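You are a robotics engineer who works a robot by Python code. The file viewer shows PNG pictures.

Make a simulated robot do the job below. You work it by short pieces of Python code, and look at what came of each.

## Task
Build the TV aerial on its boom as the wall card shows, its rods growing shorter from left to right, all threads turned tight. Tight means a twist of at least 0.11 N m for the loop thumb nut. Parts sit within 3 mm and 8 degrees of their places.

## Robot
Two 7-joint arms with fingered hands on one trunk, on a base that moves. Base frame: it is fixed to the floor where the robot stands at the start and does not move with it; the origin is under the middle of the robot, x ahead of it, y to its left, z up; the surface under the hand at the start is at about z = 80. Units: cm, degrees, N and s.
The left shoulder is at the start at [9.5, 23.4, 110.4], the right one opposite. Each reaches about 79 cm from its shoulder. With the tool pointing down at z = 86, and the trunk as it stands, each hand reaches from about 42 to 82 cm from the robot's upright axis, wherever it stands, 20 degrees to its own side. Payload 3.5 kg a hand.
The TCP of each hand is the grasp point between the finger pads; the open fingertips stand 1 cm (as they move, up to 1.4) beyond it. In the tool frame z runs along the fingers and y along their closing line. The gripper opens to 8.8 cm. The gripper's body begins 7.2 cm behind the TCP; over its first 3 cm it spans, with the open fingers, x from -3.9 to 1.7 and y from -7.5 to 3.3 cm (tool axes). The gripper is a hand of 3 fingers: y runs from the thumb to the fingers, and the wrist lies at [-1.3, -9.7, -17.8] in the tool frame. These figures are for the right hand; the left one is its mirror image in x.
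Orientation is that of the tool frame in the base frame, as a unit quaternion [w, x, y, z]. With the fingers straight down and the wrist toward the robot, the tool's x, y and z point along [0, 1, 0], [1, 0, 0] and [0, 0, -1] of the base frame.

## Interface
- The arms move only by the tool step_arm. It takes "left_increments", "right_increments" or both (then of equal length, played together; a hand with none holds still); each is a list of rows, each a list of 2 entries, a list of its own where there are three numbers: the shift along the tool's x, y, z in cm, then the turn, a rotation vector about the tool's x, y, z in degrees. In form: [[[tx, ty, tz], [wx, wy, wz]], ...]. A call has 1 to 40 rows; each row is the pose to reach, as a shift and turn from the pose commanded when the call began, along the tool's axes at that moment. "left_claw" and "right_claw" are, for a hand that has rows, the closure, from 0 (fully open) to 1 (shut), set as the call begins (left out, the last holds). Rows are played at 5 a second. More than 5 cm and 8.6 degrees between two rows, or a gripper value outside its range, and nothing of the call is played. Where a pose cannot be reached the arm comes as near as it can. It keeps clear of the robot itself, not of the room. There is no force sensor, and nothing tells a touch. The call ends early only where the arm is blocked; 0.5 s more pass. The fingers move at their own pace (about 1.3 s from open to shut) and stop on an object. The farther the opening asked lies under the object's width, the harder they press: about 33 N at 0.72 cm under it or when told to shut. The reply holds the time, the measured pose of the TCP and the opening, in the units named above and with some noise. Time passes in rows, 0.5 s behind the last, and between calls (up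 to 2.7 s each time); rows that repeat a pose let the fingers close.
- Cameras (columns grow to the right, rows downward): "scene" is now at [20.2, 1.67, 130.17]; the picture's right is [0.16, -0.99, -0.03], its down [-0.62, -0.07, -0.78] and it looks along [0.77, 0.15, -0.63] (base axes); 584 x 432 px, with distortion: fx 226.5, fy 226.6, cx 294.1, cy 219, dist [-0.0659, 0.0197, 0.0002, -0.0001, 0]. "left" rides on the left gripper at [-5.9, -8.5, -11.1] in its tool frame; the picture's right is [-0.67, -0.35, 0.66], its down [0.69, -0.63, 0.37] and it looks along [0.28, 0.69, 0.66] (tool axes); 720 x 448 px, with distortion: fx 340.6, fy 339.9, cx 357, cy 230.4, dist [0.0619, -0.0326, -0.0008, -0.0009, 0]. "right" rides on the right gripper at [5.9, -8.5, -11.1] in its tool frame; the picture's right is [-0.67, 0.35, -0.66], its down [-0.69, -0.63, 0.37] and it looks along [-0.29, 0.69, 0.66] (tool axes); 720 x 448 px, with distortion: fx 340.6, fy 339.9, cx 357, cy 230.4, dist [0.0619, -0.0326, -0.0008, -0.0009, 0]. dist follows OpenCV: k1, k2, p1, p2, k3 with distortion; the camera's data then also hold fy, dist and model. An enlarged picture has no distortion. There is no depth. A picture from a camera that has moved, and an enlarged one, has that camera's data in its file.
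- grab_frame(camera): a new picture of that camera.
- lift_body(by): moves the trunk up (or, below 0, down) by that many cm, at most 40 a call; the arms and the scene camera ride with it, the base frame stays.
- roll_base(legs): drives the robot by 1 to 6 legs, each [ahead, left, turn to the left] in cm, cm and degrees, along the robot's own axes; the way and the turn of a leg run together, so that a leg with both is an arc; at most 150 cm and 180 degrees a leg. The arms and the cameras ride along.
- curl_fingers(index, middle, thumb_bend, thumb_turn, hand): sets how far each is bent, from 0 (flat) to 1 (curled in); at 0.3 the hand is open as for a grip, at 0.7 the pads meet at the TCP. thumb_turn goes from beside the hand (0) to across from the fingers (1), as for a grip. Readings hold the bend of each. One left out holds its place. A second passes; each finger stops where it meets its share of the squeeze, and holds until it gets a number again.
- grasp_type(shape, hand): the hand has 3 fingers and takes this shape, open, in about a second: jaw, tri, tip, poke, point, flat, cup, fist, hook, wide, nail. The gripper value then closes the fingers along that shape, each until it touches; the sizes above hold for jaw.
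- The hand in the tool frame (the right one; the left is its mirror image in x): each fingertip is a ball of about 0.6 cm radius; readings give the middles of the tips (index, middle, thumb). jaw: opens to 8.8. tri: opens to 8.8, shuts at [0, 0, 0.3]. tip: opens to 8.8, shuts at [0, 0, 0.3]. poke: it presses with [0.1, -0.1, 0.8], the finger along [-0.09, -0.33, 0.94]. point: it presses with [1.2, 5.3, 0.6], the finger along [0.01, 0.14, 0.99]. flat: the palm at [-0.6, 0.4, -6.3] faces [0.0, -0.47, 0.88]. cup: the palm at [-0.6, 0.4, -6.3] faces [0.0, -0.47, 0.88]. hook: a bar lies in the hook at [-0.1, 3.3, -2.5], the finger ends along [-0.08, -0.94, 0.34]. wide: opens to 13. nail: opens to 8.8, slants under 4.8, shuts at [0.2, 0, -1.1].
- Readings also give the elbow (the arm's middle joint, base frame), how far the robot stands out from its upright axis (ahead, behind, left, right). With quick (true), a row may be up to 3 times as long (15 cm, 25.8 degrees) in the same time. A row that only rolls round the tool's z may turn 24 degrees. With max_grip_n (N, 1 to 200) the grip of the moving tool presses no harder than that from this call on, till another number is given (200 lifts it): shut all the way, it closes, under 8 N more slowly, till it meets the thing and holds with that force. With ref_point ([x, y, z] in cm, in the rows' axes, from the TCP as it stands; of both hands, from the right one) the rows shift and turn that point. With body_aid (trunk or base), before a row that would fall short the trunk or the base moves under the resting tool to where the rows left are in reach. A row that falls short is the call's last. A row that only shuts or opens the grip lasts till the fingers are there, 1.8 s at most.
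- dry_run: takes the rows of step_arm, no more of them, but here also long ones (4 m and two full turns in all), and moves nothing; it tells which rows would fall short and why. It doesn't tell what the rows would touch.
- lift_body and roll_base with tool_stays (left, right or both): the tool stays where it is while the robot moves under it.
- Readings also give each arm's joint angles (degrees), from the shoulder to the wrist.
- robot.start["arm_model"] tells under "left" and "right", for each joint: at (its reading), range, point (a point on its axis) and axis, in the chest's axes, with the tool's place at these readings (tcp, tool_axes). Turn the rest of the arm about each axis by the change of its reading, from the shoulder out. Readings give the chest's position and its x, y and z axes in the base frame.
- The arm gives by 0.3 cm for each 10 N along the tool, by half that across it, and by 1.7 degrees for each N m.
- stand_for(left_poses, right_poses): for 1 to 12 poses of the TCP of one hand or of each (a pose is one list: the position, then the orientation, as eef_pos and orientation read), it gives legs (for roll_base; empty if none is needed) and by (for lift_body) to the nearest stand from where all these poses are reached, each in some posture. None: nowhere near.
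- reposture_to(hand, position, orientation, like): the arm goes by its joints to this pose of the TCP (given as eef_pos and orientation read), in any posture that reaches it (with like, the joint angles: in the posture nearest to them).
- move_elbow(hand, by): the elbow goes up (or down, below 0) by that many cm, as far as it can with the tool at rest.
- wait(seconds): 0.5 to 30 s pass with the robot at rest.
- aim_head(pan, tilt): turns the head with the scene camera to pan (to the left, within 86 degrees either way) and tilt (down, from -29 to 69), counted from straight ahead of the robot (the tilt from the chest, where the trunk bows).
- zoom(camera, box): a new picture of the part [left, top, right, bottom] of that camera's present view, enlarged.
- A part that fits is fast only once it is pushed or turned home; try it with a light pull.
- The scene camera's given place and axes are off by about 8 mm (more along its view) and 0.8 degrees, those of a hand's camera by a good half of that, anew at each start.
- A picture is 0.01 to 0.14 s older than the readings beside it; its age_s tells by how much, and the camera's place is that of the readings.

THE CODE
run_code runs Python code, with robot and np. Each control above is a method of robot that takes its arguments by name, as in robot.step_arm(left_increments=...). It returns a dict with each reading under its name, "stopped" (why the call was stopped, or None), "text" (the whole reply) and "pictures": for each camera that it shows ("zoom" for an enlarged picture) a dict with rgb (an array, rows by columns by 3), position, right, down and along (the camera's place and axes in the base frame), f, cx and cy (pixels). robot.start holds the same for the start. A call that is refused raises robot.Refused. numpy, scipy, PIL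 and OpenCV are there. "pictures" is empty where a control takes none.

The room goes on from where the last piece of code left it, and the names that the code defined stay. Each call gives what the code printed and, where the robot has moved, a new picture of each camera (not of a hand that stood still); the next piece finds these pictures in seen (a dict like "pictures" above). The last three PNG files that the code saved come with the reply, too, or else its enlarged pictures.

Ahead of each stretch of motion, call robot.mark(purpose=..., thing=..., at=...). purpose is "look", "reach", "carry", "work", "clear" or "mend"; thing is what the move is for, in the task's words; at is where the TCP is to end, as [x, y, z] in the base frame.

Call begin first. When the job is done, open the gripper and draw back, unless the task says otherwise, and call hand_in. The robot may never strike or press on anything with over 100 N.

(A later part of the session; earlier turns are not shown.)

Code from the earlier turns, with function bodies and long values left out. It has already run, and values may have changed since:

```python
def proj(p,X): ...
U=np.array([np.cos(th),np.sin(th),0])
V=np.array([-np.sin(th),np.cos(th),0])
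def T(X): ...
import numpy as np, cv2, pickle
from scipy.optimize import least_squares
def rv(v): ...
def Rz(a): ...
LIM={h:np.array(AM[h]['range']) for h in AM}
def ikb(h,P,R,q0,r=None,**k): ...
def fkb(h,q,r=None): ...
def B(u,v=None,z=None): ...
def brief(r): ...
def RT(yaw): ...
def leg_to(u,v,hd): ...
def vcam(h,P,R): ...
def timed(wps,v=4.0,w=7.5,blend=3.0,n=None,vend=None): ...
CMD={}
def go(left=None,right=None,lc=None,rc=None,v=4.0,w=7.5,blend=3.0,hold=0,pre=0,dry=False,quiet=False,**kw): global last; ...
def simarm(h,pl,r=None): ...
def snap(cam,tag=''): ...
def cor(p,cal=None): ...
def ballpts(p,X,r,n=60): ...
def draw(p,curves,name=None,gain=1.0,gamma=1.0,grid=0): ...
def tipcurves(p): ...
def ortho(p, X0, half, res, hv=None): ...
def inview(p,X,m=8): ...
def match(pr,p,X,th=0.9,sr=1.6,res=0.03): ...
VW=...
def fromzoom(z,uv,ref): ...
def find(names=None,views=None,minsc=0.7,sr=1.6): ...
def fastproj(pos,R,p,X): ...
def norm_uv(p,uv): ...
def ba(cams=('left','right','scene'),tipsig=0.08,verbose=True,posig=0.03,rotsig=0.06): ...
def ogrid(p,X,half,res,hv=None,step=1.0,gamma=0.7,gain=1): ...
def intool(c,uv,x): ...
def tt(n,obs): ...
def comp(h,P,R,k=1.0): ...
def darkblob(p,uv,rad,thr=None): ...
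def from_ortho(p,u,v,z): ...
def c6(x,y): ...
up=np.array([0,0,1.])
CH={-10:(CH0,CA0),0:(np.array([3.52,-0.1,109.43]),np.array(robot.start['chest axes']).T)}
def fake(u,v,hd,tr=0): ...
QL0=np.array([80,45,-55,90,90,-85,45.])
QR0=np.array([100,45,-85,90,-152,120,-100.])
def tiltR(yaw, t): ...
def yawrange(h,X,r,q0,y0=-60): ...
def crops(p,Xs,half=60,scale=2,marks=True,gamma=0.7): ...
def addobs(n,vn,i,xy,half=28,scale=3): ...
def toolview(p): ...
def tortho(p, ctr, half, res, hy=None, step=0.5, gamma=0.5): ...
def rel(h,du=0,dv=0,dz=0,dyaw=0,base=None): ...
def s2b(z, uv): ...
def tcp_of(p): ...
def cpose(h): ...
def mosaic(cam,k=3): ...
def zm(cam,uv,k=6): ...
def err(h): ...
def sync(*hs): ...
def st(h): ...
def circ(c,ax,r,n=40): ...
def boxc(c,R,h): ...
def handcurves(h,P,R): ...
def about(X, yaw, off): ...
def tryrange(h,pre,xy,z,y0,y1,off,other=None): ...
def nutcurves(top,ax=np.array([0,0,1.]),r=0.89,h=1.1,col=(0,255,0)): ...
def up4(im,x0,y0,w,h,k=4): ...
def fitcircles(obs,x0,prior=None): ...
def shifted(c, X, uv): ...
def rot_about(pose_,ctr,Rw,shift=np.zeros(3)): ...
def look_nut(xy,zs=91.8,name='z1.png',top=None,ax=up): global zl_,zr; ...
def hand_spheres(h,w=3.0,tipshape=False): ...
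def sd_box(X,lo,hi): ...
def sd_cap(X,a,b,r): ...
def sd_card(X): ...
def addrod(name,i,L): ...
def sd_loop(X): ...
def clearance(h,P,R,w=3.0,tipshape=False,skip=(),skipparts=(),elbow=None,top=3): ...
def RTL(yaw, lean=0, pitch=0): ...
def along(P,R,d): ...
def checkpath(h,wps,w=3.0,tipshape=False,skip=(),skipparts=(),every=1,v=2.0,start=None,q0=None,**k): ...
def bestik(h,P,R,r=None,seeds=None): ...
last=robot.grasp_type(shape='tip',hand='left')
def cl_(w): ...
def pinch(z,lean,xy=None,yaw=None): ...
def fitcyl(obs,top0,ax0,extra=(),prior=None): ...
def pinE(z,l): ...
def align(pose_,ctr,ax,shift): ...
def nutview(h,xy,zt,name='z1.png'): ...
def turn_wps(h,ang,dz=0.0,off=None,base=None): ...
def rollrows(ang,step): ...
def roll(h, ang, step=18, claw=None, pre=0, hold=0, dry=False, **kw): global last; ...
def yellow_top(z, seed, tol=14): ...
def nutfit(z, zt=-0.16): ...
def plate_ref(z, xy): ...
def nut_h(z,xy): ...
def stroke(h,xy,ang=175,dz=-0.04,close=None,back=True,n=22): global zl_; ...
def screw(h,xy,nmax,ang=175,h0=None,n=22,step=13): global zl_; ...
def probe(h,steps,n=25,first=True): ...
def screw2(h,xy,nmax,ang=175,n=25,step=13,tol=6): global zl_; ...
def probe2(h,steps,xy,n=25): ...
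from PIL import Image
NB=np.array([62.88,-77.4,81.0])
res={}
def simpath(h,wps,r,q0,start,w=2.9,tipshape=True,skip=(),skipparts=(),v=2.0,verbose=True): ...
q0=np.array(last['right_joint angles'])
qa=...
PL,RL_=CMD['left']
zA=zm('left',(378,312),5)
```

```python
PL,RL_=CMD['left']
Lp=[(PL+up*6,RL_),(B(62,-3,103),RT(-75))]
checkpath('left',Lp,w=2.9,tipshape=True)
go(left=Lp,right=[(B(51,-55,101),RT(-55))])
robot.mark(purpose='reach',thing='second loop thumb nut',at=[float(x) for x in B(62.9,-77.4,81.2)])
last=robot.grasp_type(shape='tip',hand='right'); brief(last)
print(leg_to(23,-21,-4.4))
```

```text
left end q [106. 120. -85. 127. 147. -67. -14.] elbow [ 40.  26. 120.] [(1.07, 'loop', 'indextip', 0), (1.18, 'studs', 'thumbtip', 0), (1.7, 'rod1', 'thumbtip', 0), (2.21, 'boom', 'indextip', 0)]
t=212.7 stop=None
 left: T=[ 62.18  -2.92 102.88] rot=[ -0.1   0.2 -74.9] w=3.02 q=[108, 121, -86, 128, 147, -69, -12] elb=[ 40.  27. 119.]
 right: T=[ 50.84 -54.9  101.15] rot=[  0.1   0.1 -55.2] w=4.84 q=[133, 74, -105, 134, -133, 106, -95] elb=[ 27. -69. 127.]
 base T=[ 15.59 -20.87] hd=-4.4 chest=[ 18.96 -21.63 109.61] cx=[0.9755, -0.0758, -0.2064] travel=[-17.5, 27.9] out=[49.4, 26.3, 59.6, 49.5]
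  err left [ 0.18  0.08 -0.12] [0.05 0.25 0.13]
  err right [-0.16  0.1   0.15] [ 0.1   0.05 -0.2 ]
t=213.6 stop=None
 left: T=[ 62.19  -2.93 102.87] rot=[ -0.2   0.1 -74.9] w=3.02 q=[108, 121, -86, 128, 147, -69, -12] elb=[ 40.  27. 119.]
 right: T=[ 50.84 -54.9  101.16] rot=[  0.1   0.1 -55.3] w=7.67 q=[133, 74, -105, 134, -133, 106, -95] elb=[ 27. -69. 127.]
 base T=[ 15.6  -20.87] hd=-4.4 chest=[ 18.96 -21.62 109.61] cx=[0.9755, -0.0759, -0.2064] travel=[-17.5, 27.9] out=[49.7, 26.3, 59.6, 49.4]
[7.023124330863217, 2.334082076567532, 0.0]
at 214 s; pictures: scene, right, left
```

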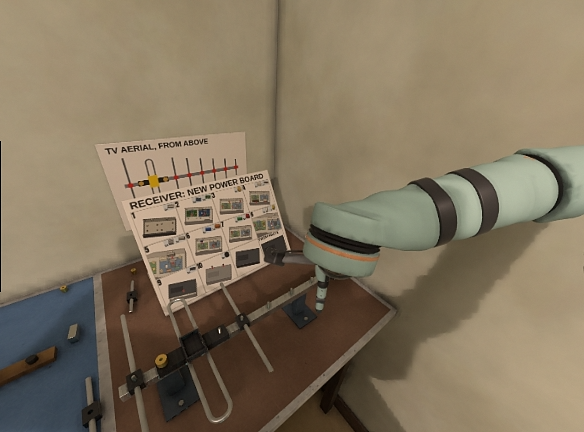

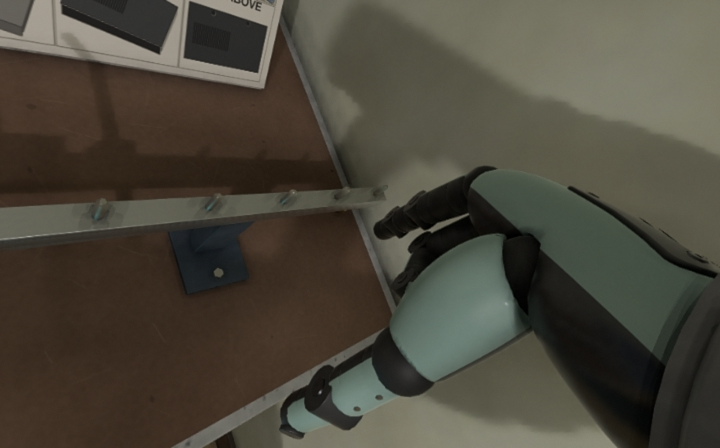

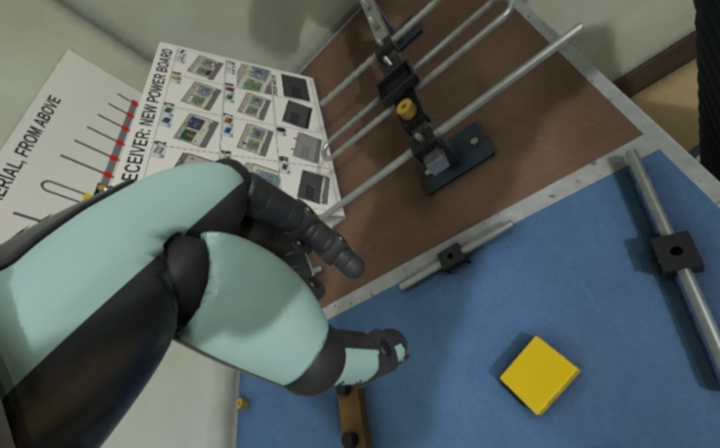

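```python
VW['LK']=mosaic('left'); VW['RK']=mosaic('right'); VW['SK']=mosaic('scene')
last=robot.roll_base(legs=[leg_to(23,-21,-4.4)]); sync(); brief(last)
```

```text
t=222.7 stop=stopped in leg 1: the robot was blocked; the commanded pose is now the measured one
 left: T=[ 68.1   -3.14 102.76] rot=[ -0.2   0.3 -74.9] w=3.02 q=[108, 121, -86, 128, 147, -69, -12] elb=[ 45.  26. 119.]
 right: T=[ 57.18 -55.15 101.19] rot=[  0.1   0.3 -55.3] w=7.66 q=[133, 74, -105, 133, -133, 106, -95] elb=[ 32. -69. 127.]
 base T=[ 21.55 -20.84] hd=-4.4 chest=[ 25.09 -21.7  109.52] cx=[0.975, -0.076, -0.2086] travel=[-17.6, 27.9] out=[49.9, 25.7, 59.7, 49.4]
at 223 s; pictures: scene, right, left, 601_zoom.png, 602_zoom.png, 603_zoom.png
```

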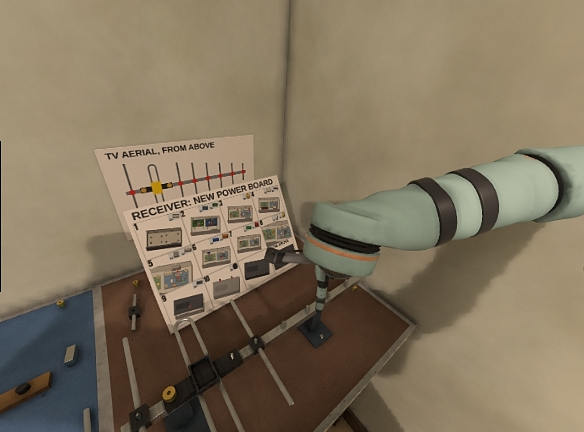

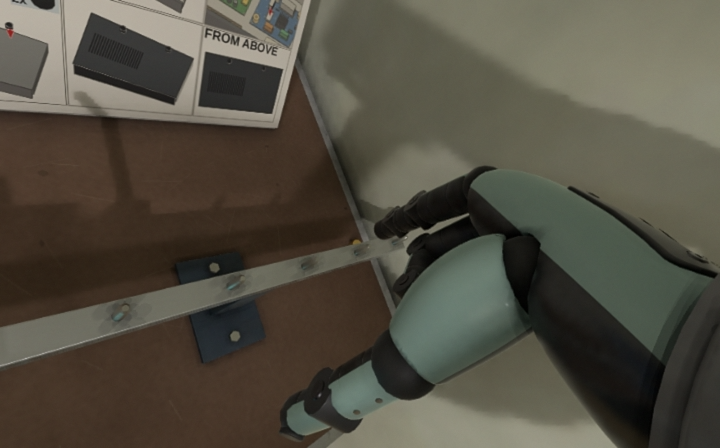

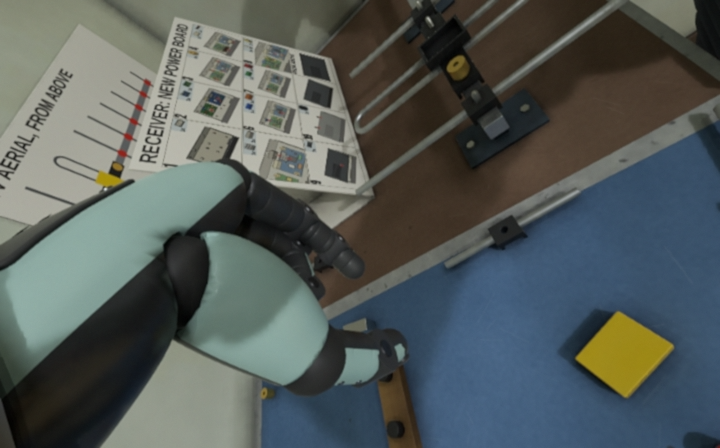

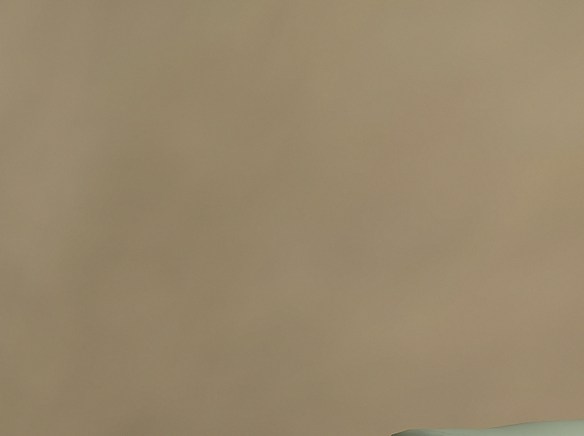

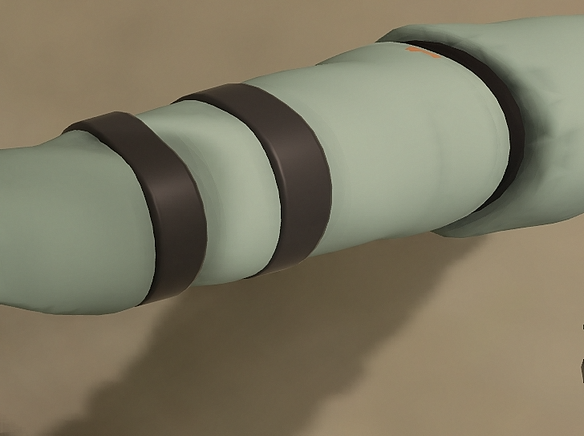

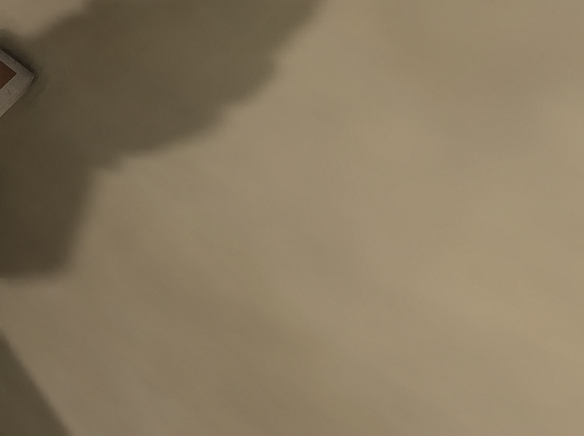

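```python
print(last['text'][:400])
VW['LL2']=mosaic('left'); VW['RL2']=mosaic('right'); VW['SL2']=mosaic('scene')
a=ogrid(cor(VW['SK']),B(62,-45,88.87),14,0.06,hv=34,step=5); b=ogrid(cor(VW['SL2']),B(62,-45,88.87),14,0.06,hv=34,step=5)
Image.fromarray(np.vstack([a,b])).save('z1.png')
Image.fromarray(draw(cor(VW['LL2']),[],gamma=.5)[:700,1200:]).save('z2.png')
a=ogrid(cor(VW['LK']),B(58,-12,80),18,0.06,hv=18,step=5); b=ogrid(cor(VW['LL2']),B(58,-12,80),18,0.06,hv=18,step=5)
Image.fromarray(np.hstack([a,b])).save('z3.png')
```

```text
time_s: 222.7
left_eef_pos: [66.59, 14.59, 102.76]
left_orientation: [-0.001, 0.966, 0.26, -0.003]
left_gripper_width: 3.02
left_shape: tip
left_bend: [0.56, 0.93, 0.57, 1.0]
left_fingertips: [[-0.01, 2.09, 0.31], [0.8, -0.21, -4.02], [0.03, -2.17, 0.32]]
left_joint angles: [108.2, 120.7, -86.4, 127.7, 146.9, -68.6, -12.4]
left_elbow: [37.05, 37.19, 118.94]
right_eef_pos: [69.51, -38.47, 101.19]
r
at 228 s; pictures: z1.png, z2.png, z3.png
```

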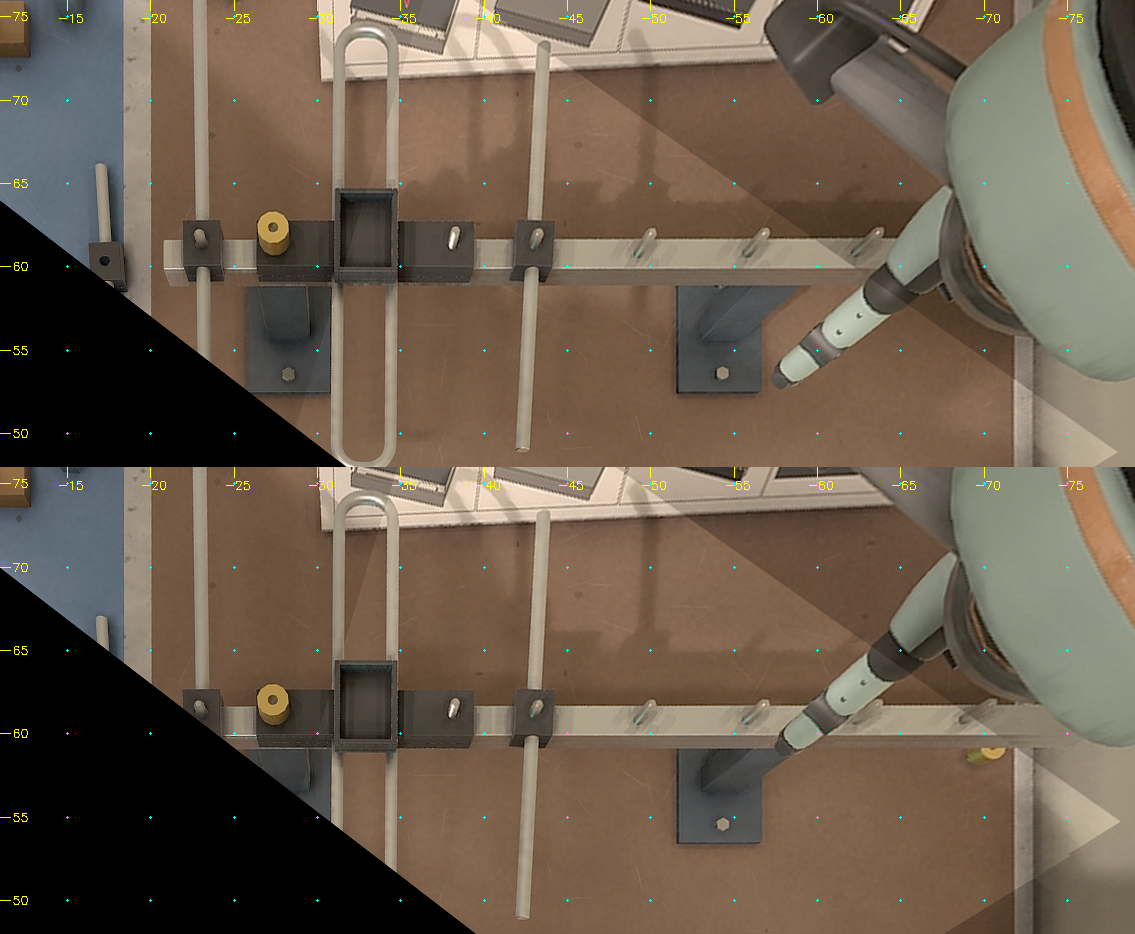

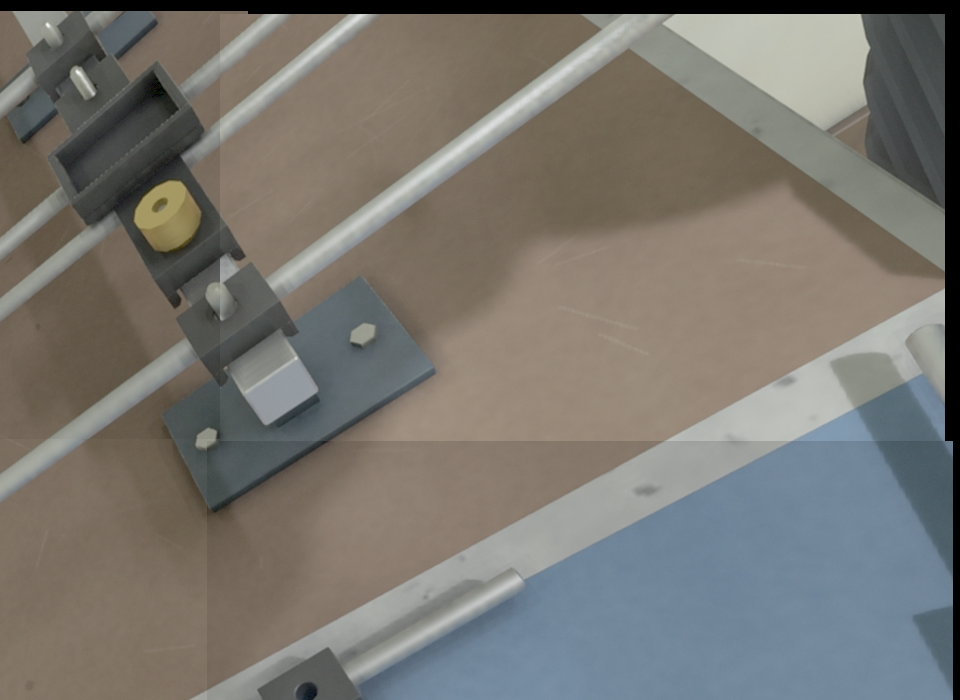

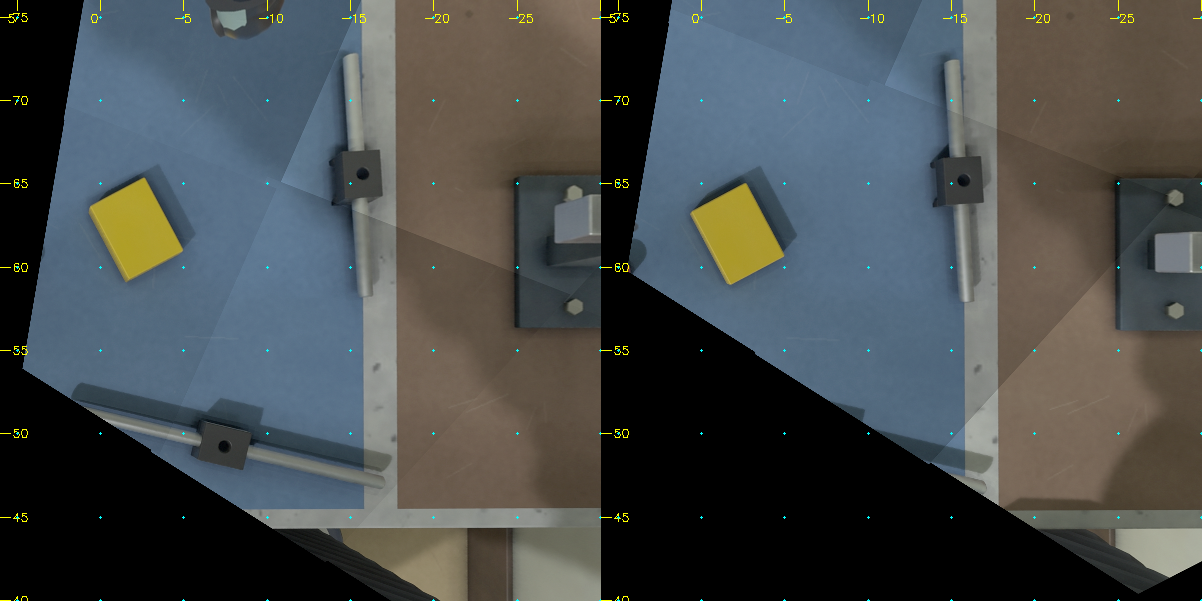

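```python
top=B(NB[0],NB[1],81.4)
zs=zm('scene',proj(cor(VW['SL2']),top)/3,12); zr=zm('right',proj(cor(VW['RL2']),top)/3,12)
Image.fromarray(np.hstack([draw(cor(zs),nutcurves(top),gamma=.6)[:432],draw(cor(zr),nutcurves(top),gamma=.6)[:432]])).save('z1.png')
q0=np.array(last['right_joint angles'])
for yaw,lean,pitch in ((-70,30,0),(-65,33,0),(-70,32,-3),(-60,35,0)):
    R=RTL(yaw,lean,pitch); P=B(NB[0],NB[1],80.9)-R@np.array([0,-0.1,0.3])
    print(yaw,lean,pitch); simpath('right',[(P+B(4,5,14),R),(P+B(3,2,4),R),(P+B(0.6,0.3,1.6),R),(P,R)],last,q0,CMD['right'],skip=('table',))
    print('   ',clearance('right',P,R,2.7,True,top=5))
```

```text
-70 30 0
right short 0.0 margin 12 q [103.0, 53.0, -121.0, 74.0, -133.0, 94.0, -119.0] elb [ 44. -67. 114.] [(1.27, 'rightwall', 'middle', 20), (1.28, 'boom', 'thenar', 20), (2.02, 'studs', 'flange', 20)]
    [(0.25, 'table', 'indextip'), (1.27, 'rightwall', 'middle'), (1.29, 'boom', 'thenar'), (2.02, 'studs', 'flange'), (6.15, 'postR', 'wrist')]
-65 33 0
right short 0.0 margin 12 q [103.0, 52.0, -123.0, 75.0, -135.0, 93.0, -121.0] elb [ 44. -67. 114.] [(1.26, 'boom', 'thenar', 20), (1.51, 'rightwall', 'middle', 20), (1.75, 'studs', 'flange', 20)]
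    [(0.25, 'table', 'indextip'), (1.27, 'boom', 'thenar'), (1.51, 'rightwall', 'middle'), (1.75, 'studs', 'flange'), (5.39, 'postR', 'wrist')]
-70 32 -3
right short 0.0 margin 12 q [103.0, 51.0, -123.0, 75.0, -136.0, 95.0, -118.0] elb [ 44. -67. 114.] [(1.35, 'boom', 'thenar', 20), (1.52, 'rightwall', 'middle', 20), (1.73, 'studs', 'flange', 20)]
    [(0.24, 'table', 'thumbtip'), (1.35, 'boom', 'thenar'), (1.52, 'rightwall', 'middle'), (1.73, 'studs', 'flange'), (5.13, 'postR', 'wrist')]
-60 35 0
right short 0.0 margin 12 q [104.0, 52.0, -124.0, 78.0, -137.0, 92.0, -123.0] elb [ 44. -67. 114.] [(1.12, 'boom', 'thenar', 20), (1.29, 'studs', 'wrist', 20), (1.77, 'rightwall', 'middle', 20)]
    [(0.24, 'table', 'indextip'), (1.13, 'boom', 'thenar'), (1.29, 'studs', 'wrist'), (1.77, 'rightwall', 'middle'), (4.65, 'postR', 'wrist')]
at 230 s; pictures: z1.png
```

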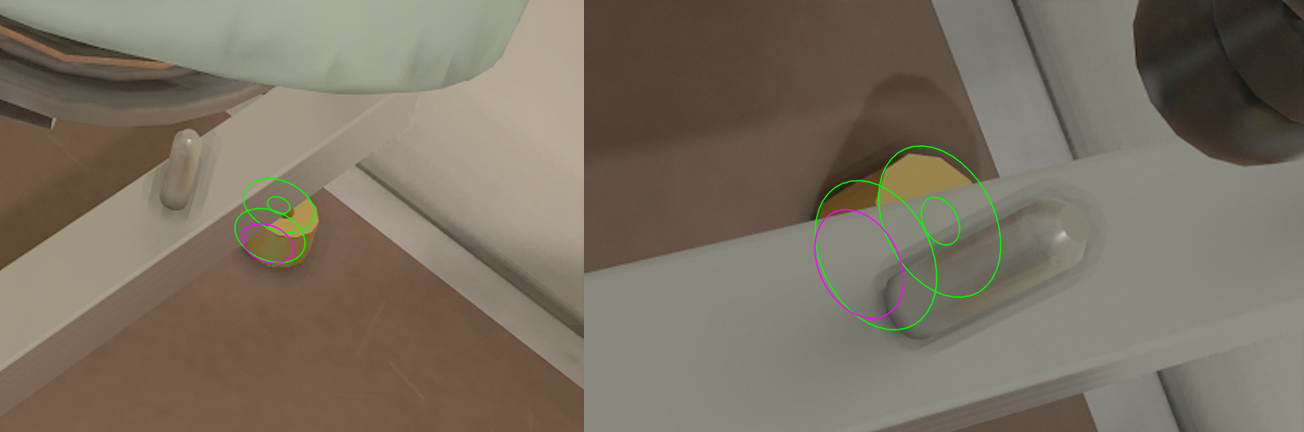

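```python
RNB=RTL(-68,31,0); PNB=B(NB[0],NB[1],80.9)-RNB@np.array([0,-0.1,0.3])
robot.mark(purpose='reach',thing='second loop thumb nut',at=[float(x) for x in PNB])
wp=[(PNB+B(4.5,5,14),RNB),(PNB+B(2.8,1.6,3.6),RNB)]
simpath('right',wp,last,last['right_joint angles'],CMD['right'],w=4)
go(right=wp,rc=cl_(2.8),v=3.0,max_grip_n=200)
p=mosaic('right'); VW['RM']=p
top=B(NB[0],NB[1],81.4)
zr=zm('right',proj(cor(p),top)/3,6)
Image.fromarray(draw(cor(zr),nutcurves(top)+tipcurves(zr),gamma=.6)).save('z1.png')
Image.fromarray(ogrid(cor(p),top,6,0.02,step=1,gamma=.6)).save('z2.png')
Image.fromarray(ogrid(cor(p),B(62.9,-77.4,80),6,0.02,step=1,gamma=.6)).save('z3.png')
```

```text
right short 0.0 margin 12 q [107.0, 49.0, -121.0, 71.0, -131.0, 97.0, -125.0] elb [ 45. -66. 115.] [(2.71, 'rightwall', 'index', 18), (2.8, 'boom', 'thumbtip', 16)]
t=233.6 stop=None
 left: T=[ 67.99  -3.   102.79] rot=[ -0.1   0.1 -74.9] w=3.02 q=[108, 121, -86, 128, 147, -69, -12] elb=[ 45.  26. 119.]
 right: T=[ 65.92 -75.78  85.  ] rot=[-30.7  10.4 -66.4] w=2.97 q=[108, 50, -122, 72, -131, 97, -124] elb=[ 45. -66. 116.]
 base T=[ 21.54 -20.78] hd=-4.4 chest=[ 25.01 -21.7  109.51] cx=[0.9754, -0.0759, -0.2071] travel=[-17.6, 27.9] out=[66.2, 25.7, 59.6, 42.2]
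  err right [0.06 0.05 0.24] [ 0.09 -0.41 -0.08]
at 234 s; pictures: scene, right, z1.png, z2.png, z3.png
```

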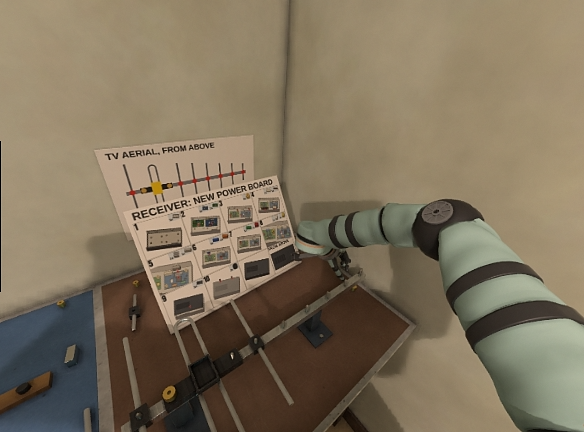

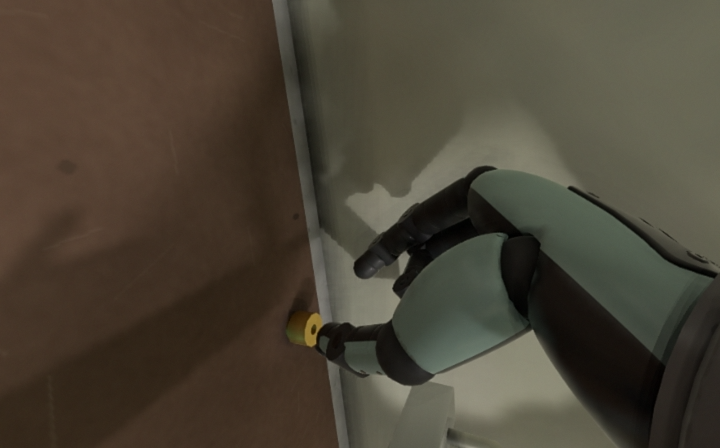

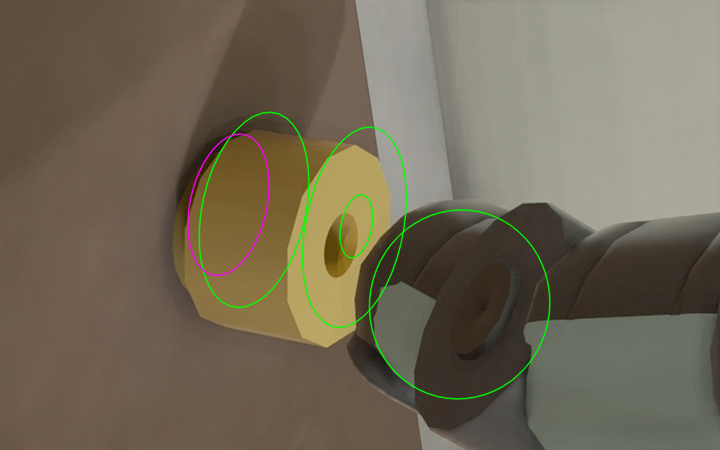

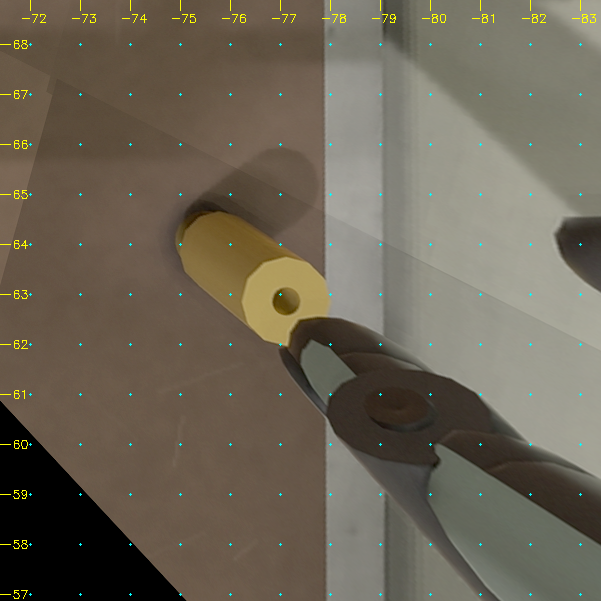

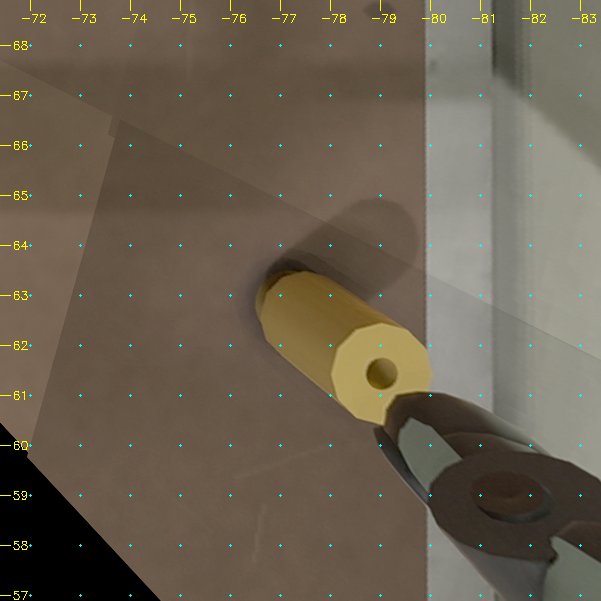

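```python
NB=np.array([62.87,-77.17,81.0])
PNB=B(NB[0],NB[1],80.85)-RNB@np.array([0,-0.05,0.3])
wp=[(PNB+B(0.9,0.4,1.7),RNB),(PNB,RNB)]
simpath('right',wp,last,last['right_joint angles'],CMD['right'],w=3)
go(right=wp,v=1.5,blend=1.0)
top=B(NB[0],NB[1],81.4)
zr=zm('right',(345,305),4); VW['RN']=zr
Image.fromarray(draw(cor(zr),nutcurves(top)+tipcurves(zr),gamma=.6)).save('z1.png')
Image.fromarray(ogrid(cor(zr),top,2.5,0.008,step=0.5,gamma=.6)).save('z2.png')
P,R=zr['tcp']; print([T(P+R@t) for t in zr['tips']])
```

```text
right short 0.0 margin 24 q [103.0, 52.0, -123.0, 75.0, -133.0, 93.0, -119.0] elb [ 44. -67. 114.] [(0.2, 'table', 'indextip', 4), (1.24, 'boom', 'thenar', 4), (1.63, 'rightwall', 'middle', 4), (1.73, 'studs', 'flange', 4)]
t=235.3 stop=None
 left: T=[ 68.    -3.01 102.79] rot=[ -0.2   0.1 -74.9] w=3.02 q=[108, 121, -86, 128, 147, -69, -12] elb=[ 45.  26. 119.]
 right: T=[ 63.1  -77.28  81.27] rot=[-30.7  10.4 -66.4] w=2.97 q=[104, 53, -123, 76, -133, 93, -118] elb=[ 43. -68. 115.]
 base T=[ 21.54 -20.78] hd=-4.4 chest=[ 25.   -21.71 109.51] cx=[0.9754, -0.0759, -0.2071] travel=[-17.6, 27.9] out=[64.0, 25.7, 59.6, 44.3]
  err right [ 0.07 -0.13  0.16] [ 0.09 -0.41 -0.08]
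[array([ 63.59, -79.15,  80.97]), array([ 64.17, -76.41,  85.02]), array([ 62.13, -75.3 ,  81.12])]
at 235 s; pictures: scene, right, z1.png, z2.png
```

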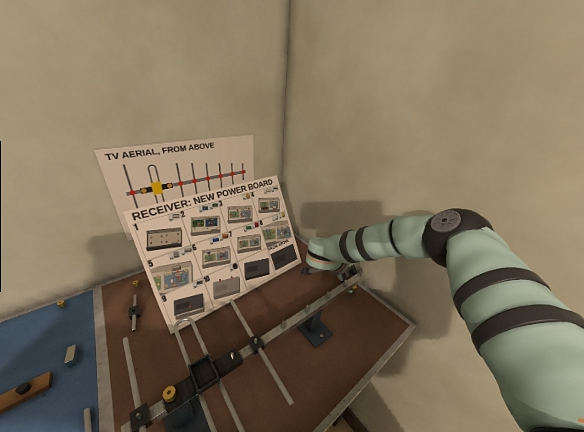

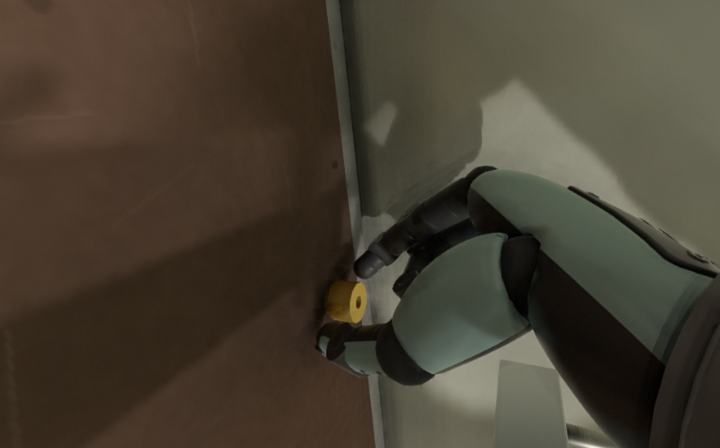

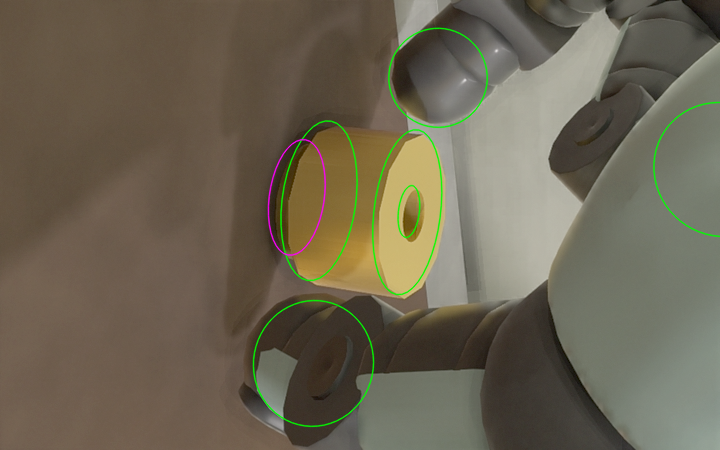

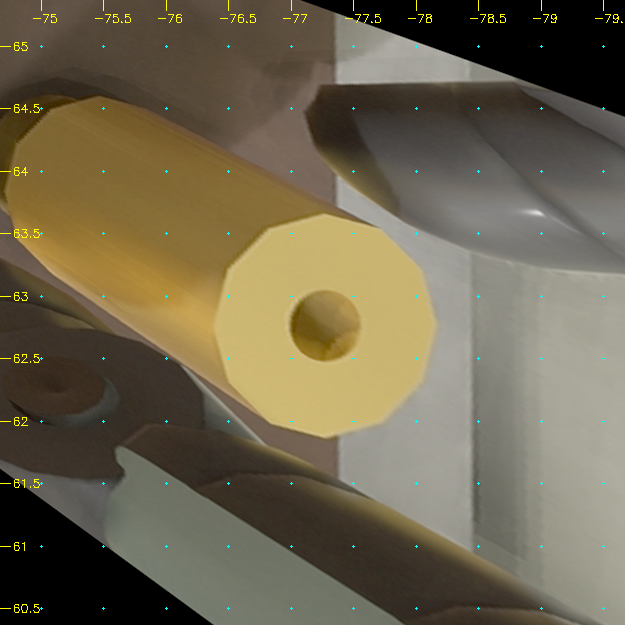

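```python
def topfit(p,X0,R0=0.9,rng=0.4,ax=None):
    # fit 12-gon + hole on the horizontal plane through X0; returns the centre scaled to radius R0
    c=cor(p); res=0.006; im=ortho(c,X0,1.5,res).astype(np.float32); cc=(im.shape[0]-1)/2
    im=cv2.GaussianBlur(im,(0,0),1.2); gx=cv2.Sobel(im,cv2.CV_32F,1,0); gy=cv2.Sobel(im,cv2.CV_32F,0,1)
    t=np.linspace(0,2*np.pi,180,endpoint=False)
    def score(x,y,r):
        px=(cc+(x+r*np.cos(t))/res).astype(np.float32)[None]; py=(cc+(y+r*np.sin(t))/res).astype(np.float32)[None]
        g=cv2.remap(gx,px,py,cv2.INTER_LINEAR)[0]*np.cos(t)[:,None]+cv2.remap(gy,px,py,cv2.INTER_LINEAR)[0]*np.sin(t)[:,None]
        return np.sqrt(np.linalg.norm(g,axis=1)).mean()
    b=max((score(x,y,0.283),x,y) for x in np.arange(-rng,rng+.01,.02) for y in np.arange(-rng,rng+.01,.02))
    poly=lambda R_,ph:R_*np.cos(np.pi/12)/np.cos((t-np.radians(ph))%(np.pi/6)-np.pi/12)
    q=max((score(b[1],b[2],poly(R_,ph)),ph,R_) for ph in range(0,30,2) for R_ in np.arange(.84,.96,.008))
    from scipy.optimize import minimize
    x0=np.array([b[1],b[2],q[2],q[1]/100]); r=minimize(lambda x:-score(x[0],x[1],poly(x[2],x[3]*100)),x0,method='Nelder-Mead',options=dict(initial_simplex=np.vstack([x0,x0+np.eye(4)*0.008]),xatol=1e-4,fatol=1e-4)).x
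    X=X0-r[0]*V-r[1]*U; o=c['position']; return X,o+(X-o)*R0/r[2],round(r[2],4),round((r[3]*100)%30,1)
for p in (VW['RM'],VW['RN']):
    X,X2,r_,ph=topfit(p,B(62.8,-77.2,81.4)); print(T(X),T(X2),r_,ph)
X,X2,r_,ph=topfit(zA,B(60.82,-27.5,91.3)); print(T(X),T(X2),r_,ph)
```

```text
[ 62.86 -77.11  81.4 ] [ 62.77 -77.24  81.31] 0.8916 29.7
[ 62.76 -77.27  81.4 ] [ 62.73 -77.32  81.37] 0.8964 29.9
[ 60.86 -27.77  91.3 ] [ 60.85 -27.74  91.33] 0.9027 11.5
at 235 s; pictures: none, as the robot has not moved
```

```python
go(right=[rel('right',-0.13,-0.02,-0.14)],quiet=True)
go(right=[CMD['right']],rc=cl_(1.3),hold=1,max_grip_n=200)
print(last['right_fingertips'])
zr=zm('right',(345,305),4); VW['RO']=zr
X,X2,r_,ph=topfit(zr,B(62.75,-77.25,81.38)); print(T(X),T(X2),r_,ph)
P,R=zr['tcp']; print([T(P+R@t) for t in zr['tips']])
Image.fromarray(draw(cor(zr),nutcurves(X2)+tipcurves(zr),gamma=.6)).save('z1.png')
```

```text
t=237.9 stop=None
 left: T=[ 67.97  -2.98 102.79] rot=[ -0.1   0.1 -74.9] w=3.02 q=[108, 121, -86, 128, 147, -69, -12] elb=[ 46.  26. 120.]
 right: T=[ 63.02 -77.29  81.24] rot=[-30.7  10.4 -66.4] w=1.53 q=[104, 53, -123, 76, -134, 93, -118] elb=[ 43. -68. 115.]
 base T=[ 21.54 -20.78] hd=-4.4 chest=[ 24.85 -21.62 109.65] cx=[0.9755, -0.0759, -0.2066] travel=[-17.6, 27.9] out=[63.9, 25.7, 59.6, 44.3]
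  err right [ 0.12 -0.11  0.27] [ 0.09 -0.41 -0.08]
[[0.07, 1.26, 0.25], [-0.81, -0.3, -4.78], [0.37, -1.3, 0.13]]
[ 62.94 -77.13  81.38] [ 63.34 -76.45  81.73] 0.9542 20.6
[array([ 63.32, -78.48,  80.83]), array([ 64.41, -76.36,  85.6 ]), array([ 62.67, -75.99,  80.77])]
at 238 s; pictures: scene, right, z1.png
```

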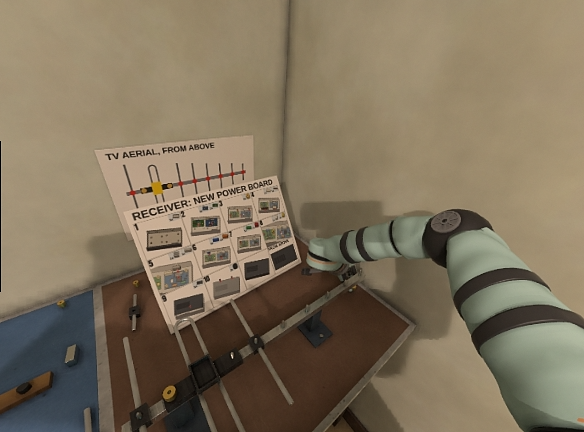

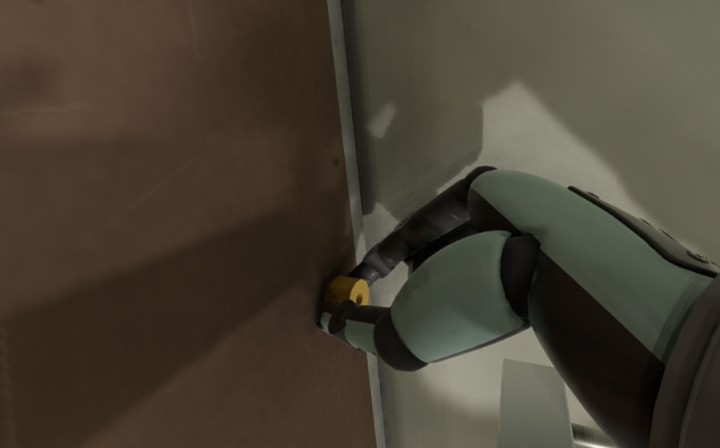

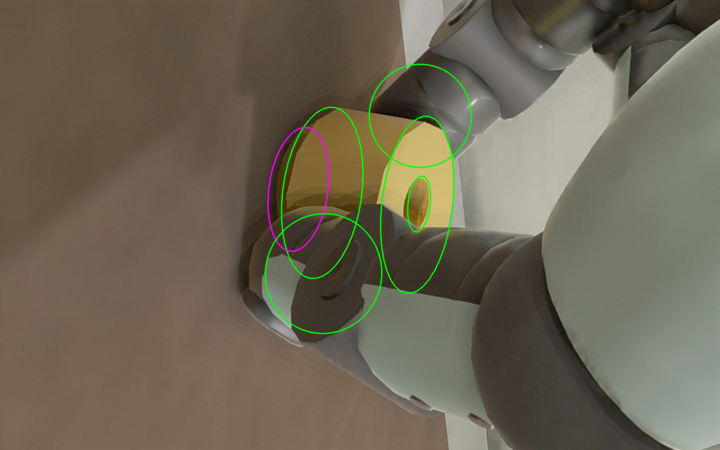

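```python
zr=zm('right',(345,300),6); 
zs=zm('scene',proj(cor(VW['SL2']),B(62.8,-77.3,81))/3,16)
Image.fromarray(draw(cor(zr),[],gamma=.6,grid=50)).save('z1.png')
Image.fromarray(draw(cor(zs),[],gamma=.6,grid=50)).save('z2.png')
```

```text
at 238 s; pictures: z1.png, z2.png
```

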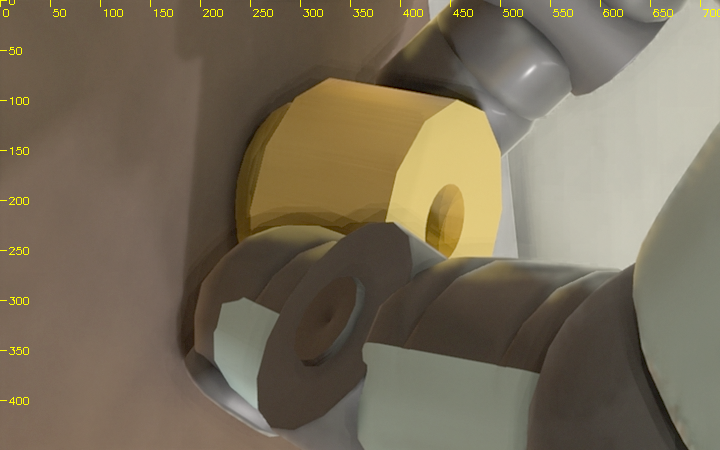

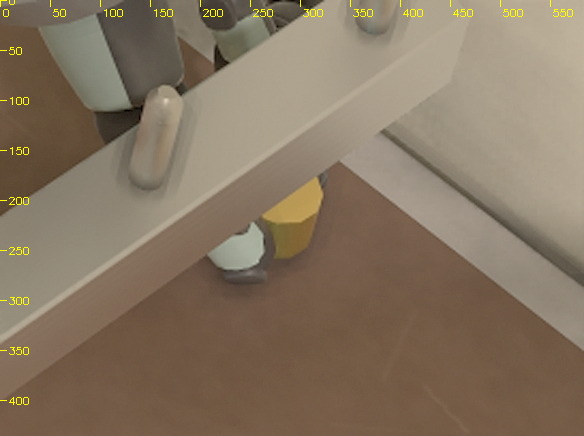

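```python
def nutpnp(z,top,bot,X0,ph0,sg=1,H=1.1):
    c=cor(z)
    def model(x):
        Rn=rv([x[3],x[4],0])@Rz(x[5])
        f=lambda k,d:x[:3]+Rn@np.array([0.9*np.cos(sg*k*np.pi/6),0.9*np.sin(sg*k*np.pi/6),-d])
        return np.array([f(k,0) for k in top]+[f(k,x[6]) for k in bot]),Rn
    uv=np.array(list(top.values())+list(bot.values()),float)
    best=None
    for ph in ph0:
        s=least_squares(lambda x:np.r_[(proj(c,model(x)[0])-uv).ravel(),(x[6]-H)*30],np.r_[X0,0,0,ph,H],x_scale=[.1,.1,.1,3,3,3,.1])
        if best is None or s.cost<best.cost: best=s
    return best.x[:3],model(best.x)[1][:,2],best.x[6],np.abs(best.fun).max()
for sg in (1,-1):
    X,ax,H,e=nutpnp(zr,{0:(457,99),1:(424,119),2:(397,175),-1:(485,112),-2:(501,158),-3:(499,228)},{0:(329,77),1:(293,98),2:(263,152),3:(250,218)},B(62.8,-77.3,81.4),range(0,360,60),sg)
    print(sg,T(X),T(ax),H,e)
    P,R=zr['tcp']; tips=[P+R@t for t in zr['tips'][::2]]
    for t in tips:
        d=t-X; print('   tip depth',-(d@ax).round(2),'radial',T(d-(d@ax)*ax),np.linalg.norm(d-(d@ax)*ax).round(2))
    print('   tool',(R.T@(X-ax*0.55-P)).round(2),(R.T@ax).round(2))
```

```text
1 [ 63.43 -76.13  81.84] [-0.03  0.04  1.  ] 0.9872202439888825 4.866581037129606
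   tip depth 1.11 radial [-0.14 -2.3   0.1 ] 2.31
   tip depth 1.03 radial [-0.79  0.19 -0.03] 0.82
   tool [ 0.67 -0.85 -0.65] [-0.52 -0.05 -0.85]
-1 [ 63.45 -76.08  81.83] [-0.43 -0.64  0.64] 0.9799136603452554 6.534509339080387
   tip depth -0.94 radial [ 0.27 -1.8  -1.6 ] 2.43
   tip depth 0.41 radial [-0.95 -0.16 -0.79] 1.25
   tool [ 0.91 -1.16 -1.  ] [-0.87  0.43 -0.23]
at 238 s; pictures: none, as the robot has not moved
```

```python
def nutpnp(z,top,bot,hole,X0,ph0,sg=1,H=1.1,zp=None):
    c=cor(z)
    def model(x):
        Rn=rv([x[3],x[4],0])@Rz(x[5])
        f=lambda k,d:x[:3]+Rn@np.array([0.9*np.cos(sg*k*np.pi/6),0.9*np.sin(sg*k*np.pi/6),-d])
        return np.array([f(k,0) for k in top]+[f(k,x[6]) for k in bot]+[x[:3]]),Rn,f
    uv=np.array(list(top.values())+list(bot.values())+[hole],float)
    best=None
    for ph in ph0:
        s=least_squares(lambda x:np.r_[(proj(c,model(x)[0])-uv).ravel(),(x[6]-H)*30,0 if zp is None else (x[2]-zp)*30],np.r_[X0,0,0,ph,H],x_scale=[.1,.1,.1,3,3,3,.1])
        if best is None or s.cost<best.cost: best=s
    f=model(best.x)[2]
    cur=[(np.array([f(k,d) for k in range(13)]),(0,255,0)) for d in (0,best.x[6])]
    return best.x[:3],model(best.x)[1][:,2],best.x[6],best.fun.round(1),cur
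X,ax,H,e,cur=nutpnp(zr,{0:(457,99),1:(424,119),2:(397,175),-1:(485,112),-2:(501,158)},{0:(329,77),1:(293,98),2:(263,152),3:(250,218)},(446,221),B(62.8,-77.3,81.4),range(0,360,60),1)
print(T(X),T(ax),H,e)
P,R=zr['tcp']; tips=[P+R@t for t in zr['tips'][::2]]
for t in tips:
    d=t-X; print('   tip depth',-(d@ax).round(2),'radial',T(d-(d@ax)*ax),np.linalg.norm(d-(d@ax)*ax).round(2))
print('   tool',(R.T@(X-ax*0.55-P)).round(2),(R.T@ax).round(2), zr['tips'])
Image.fromarray(draw(cor(zr),cur+tipcurves(zr),gamma=.6,grid=50)).save('z1.png')
```

```text
[ 63.07 -76.84  81.5 ] [-0.01  0.07  1.  ] 1.0703619872258945 [-0.1 -0.2  0.6  1.4 -0.3 -2.1 -0.3 -0.4  0.3 -4.8 -0.7  2.5  0.7  1.8  1.1 -2.1 -1.3 -1.6 -0.   5.4 -0.9  0. ]
   tip depth 0.8 radial [ 0.24 -1.59  0.12] 1.61
   tip depth 0.66 radial [-0.42  0.9  -0.07] 0.99
   tool [ 0.33 -0.32 -0.05] [-0.5  -0.07 -0.87] [[ 0.07  1.26  0.25]
 [-0.81 -0.3  -4.78]
 [ 0.37 -1.3   0.13]]
at 238 s; pictures: z1.png
```

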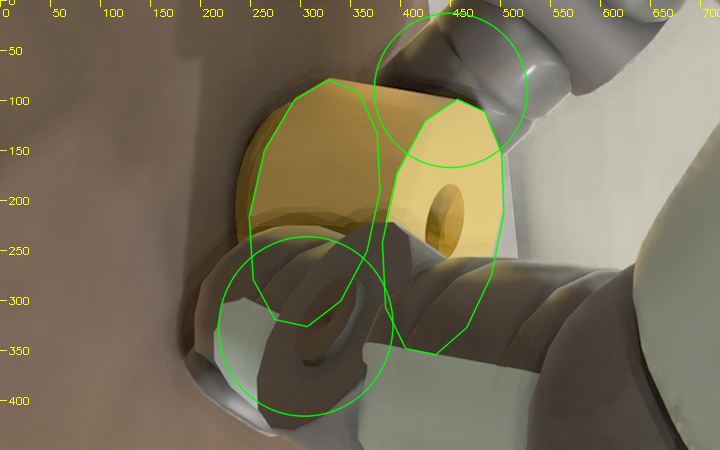

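```python
robot.mark(purpose='carry',thing='second loop thumb nut',at=[float(x) for x in B(60.9,-37.9,91.6)])
P0,R0=CMD['right']
wp=[(P0+B(0.3,0.1,0.9),R0),(P0+B(2.8,1.6,3.6),R0)]
go(right=wp,v=1.2,blend=1.0,pre=1,max_grip_n=14)
print(last['right_fingertips'])
zr=zm('right',(345,300),6); 
Image.fromarray(draw(cor(zr),tipcurves(zr),gamma=.6,grid=50)).save('z1.png')
```

```text
t=240.0 stop=None
 left: T=[ 68.01  -3.   102.78] rot=[ -0.2   0.1 -74.9] w=3.02 q=[108, 121, -86, 128, 147, -69, -12] elb=[ 46.  26. 119.]
 right: T=[ 65.93 -75.67  84.75] rot=[-30.7  10.4 -66.4] w=1.47 q=[108, 49, -123, 72, -130, 96, -124] elb=[ 45. -66. 116.]
 base T=[ 21.54 -20.78] hd=-4.4 chest=[ 24.91 -21.84 109.55] cx=[0.9753, -0.0759, -0.2072] travel=[-17.6, 27.9] out=[66.1, 25.7, 59.6, 42.2]
  err right [ 0.23 -0.09  0.18] [ 0.09 -0.41 -0.08]
[[0.08, 1.21, 0.32], [-0.66, -0.32, -4.51], [0.11, -1.47, 0.13]]
at 240 s; pictures: scene, right, z1.png
```

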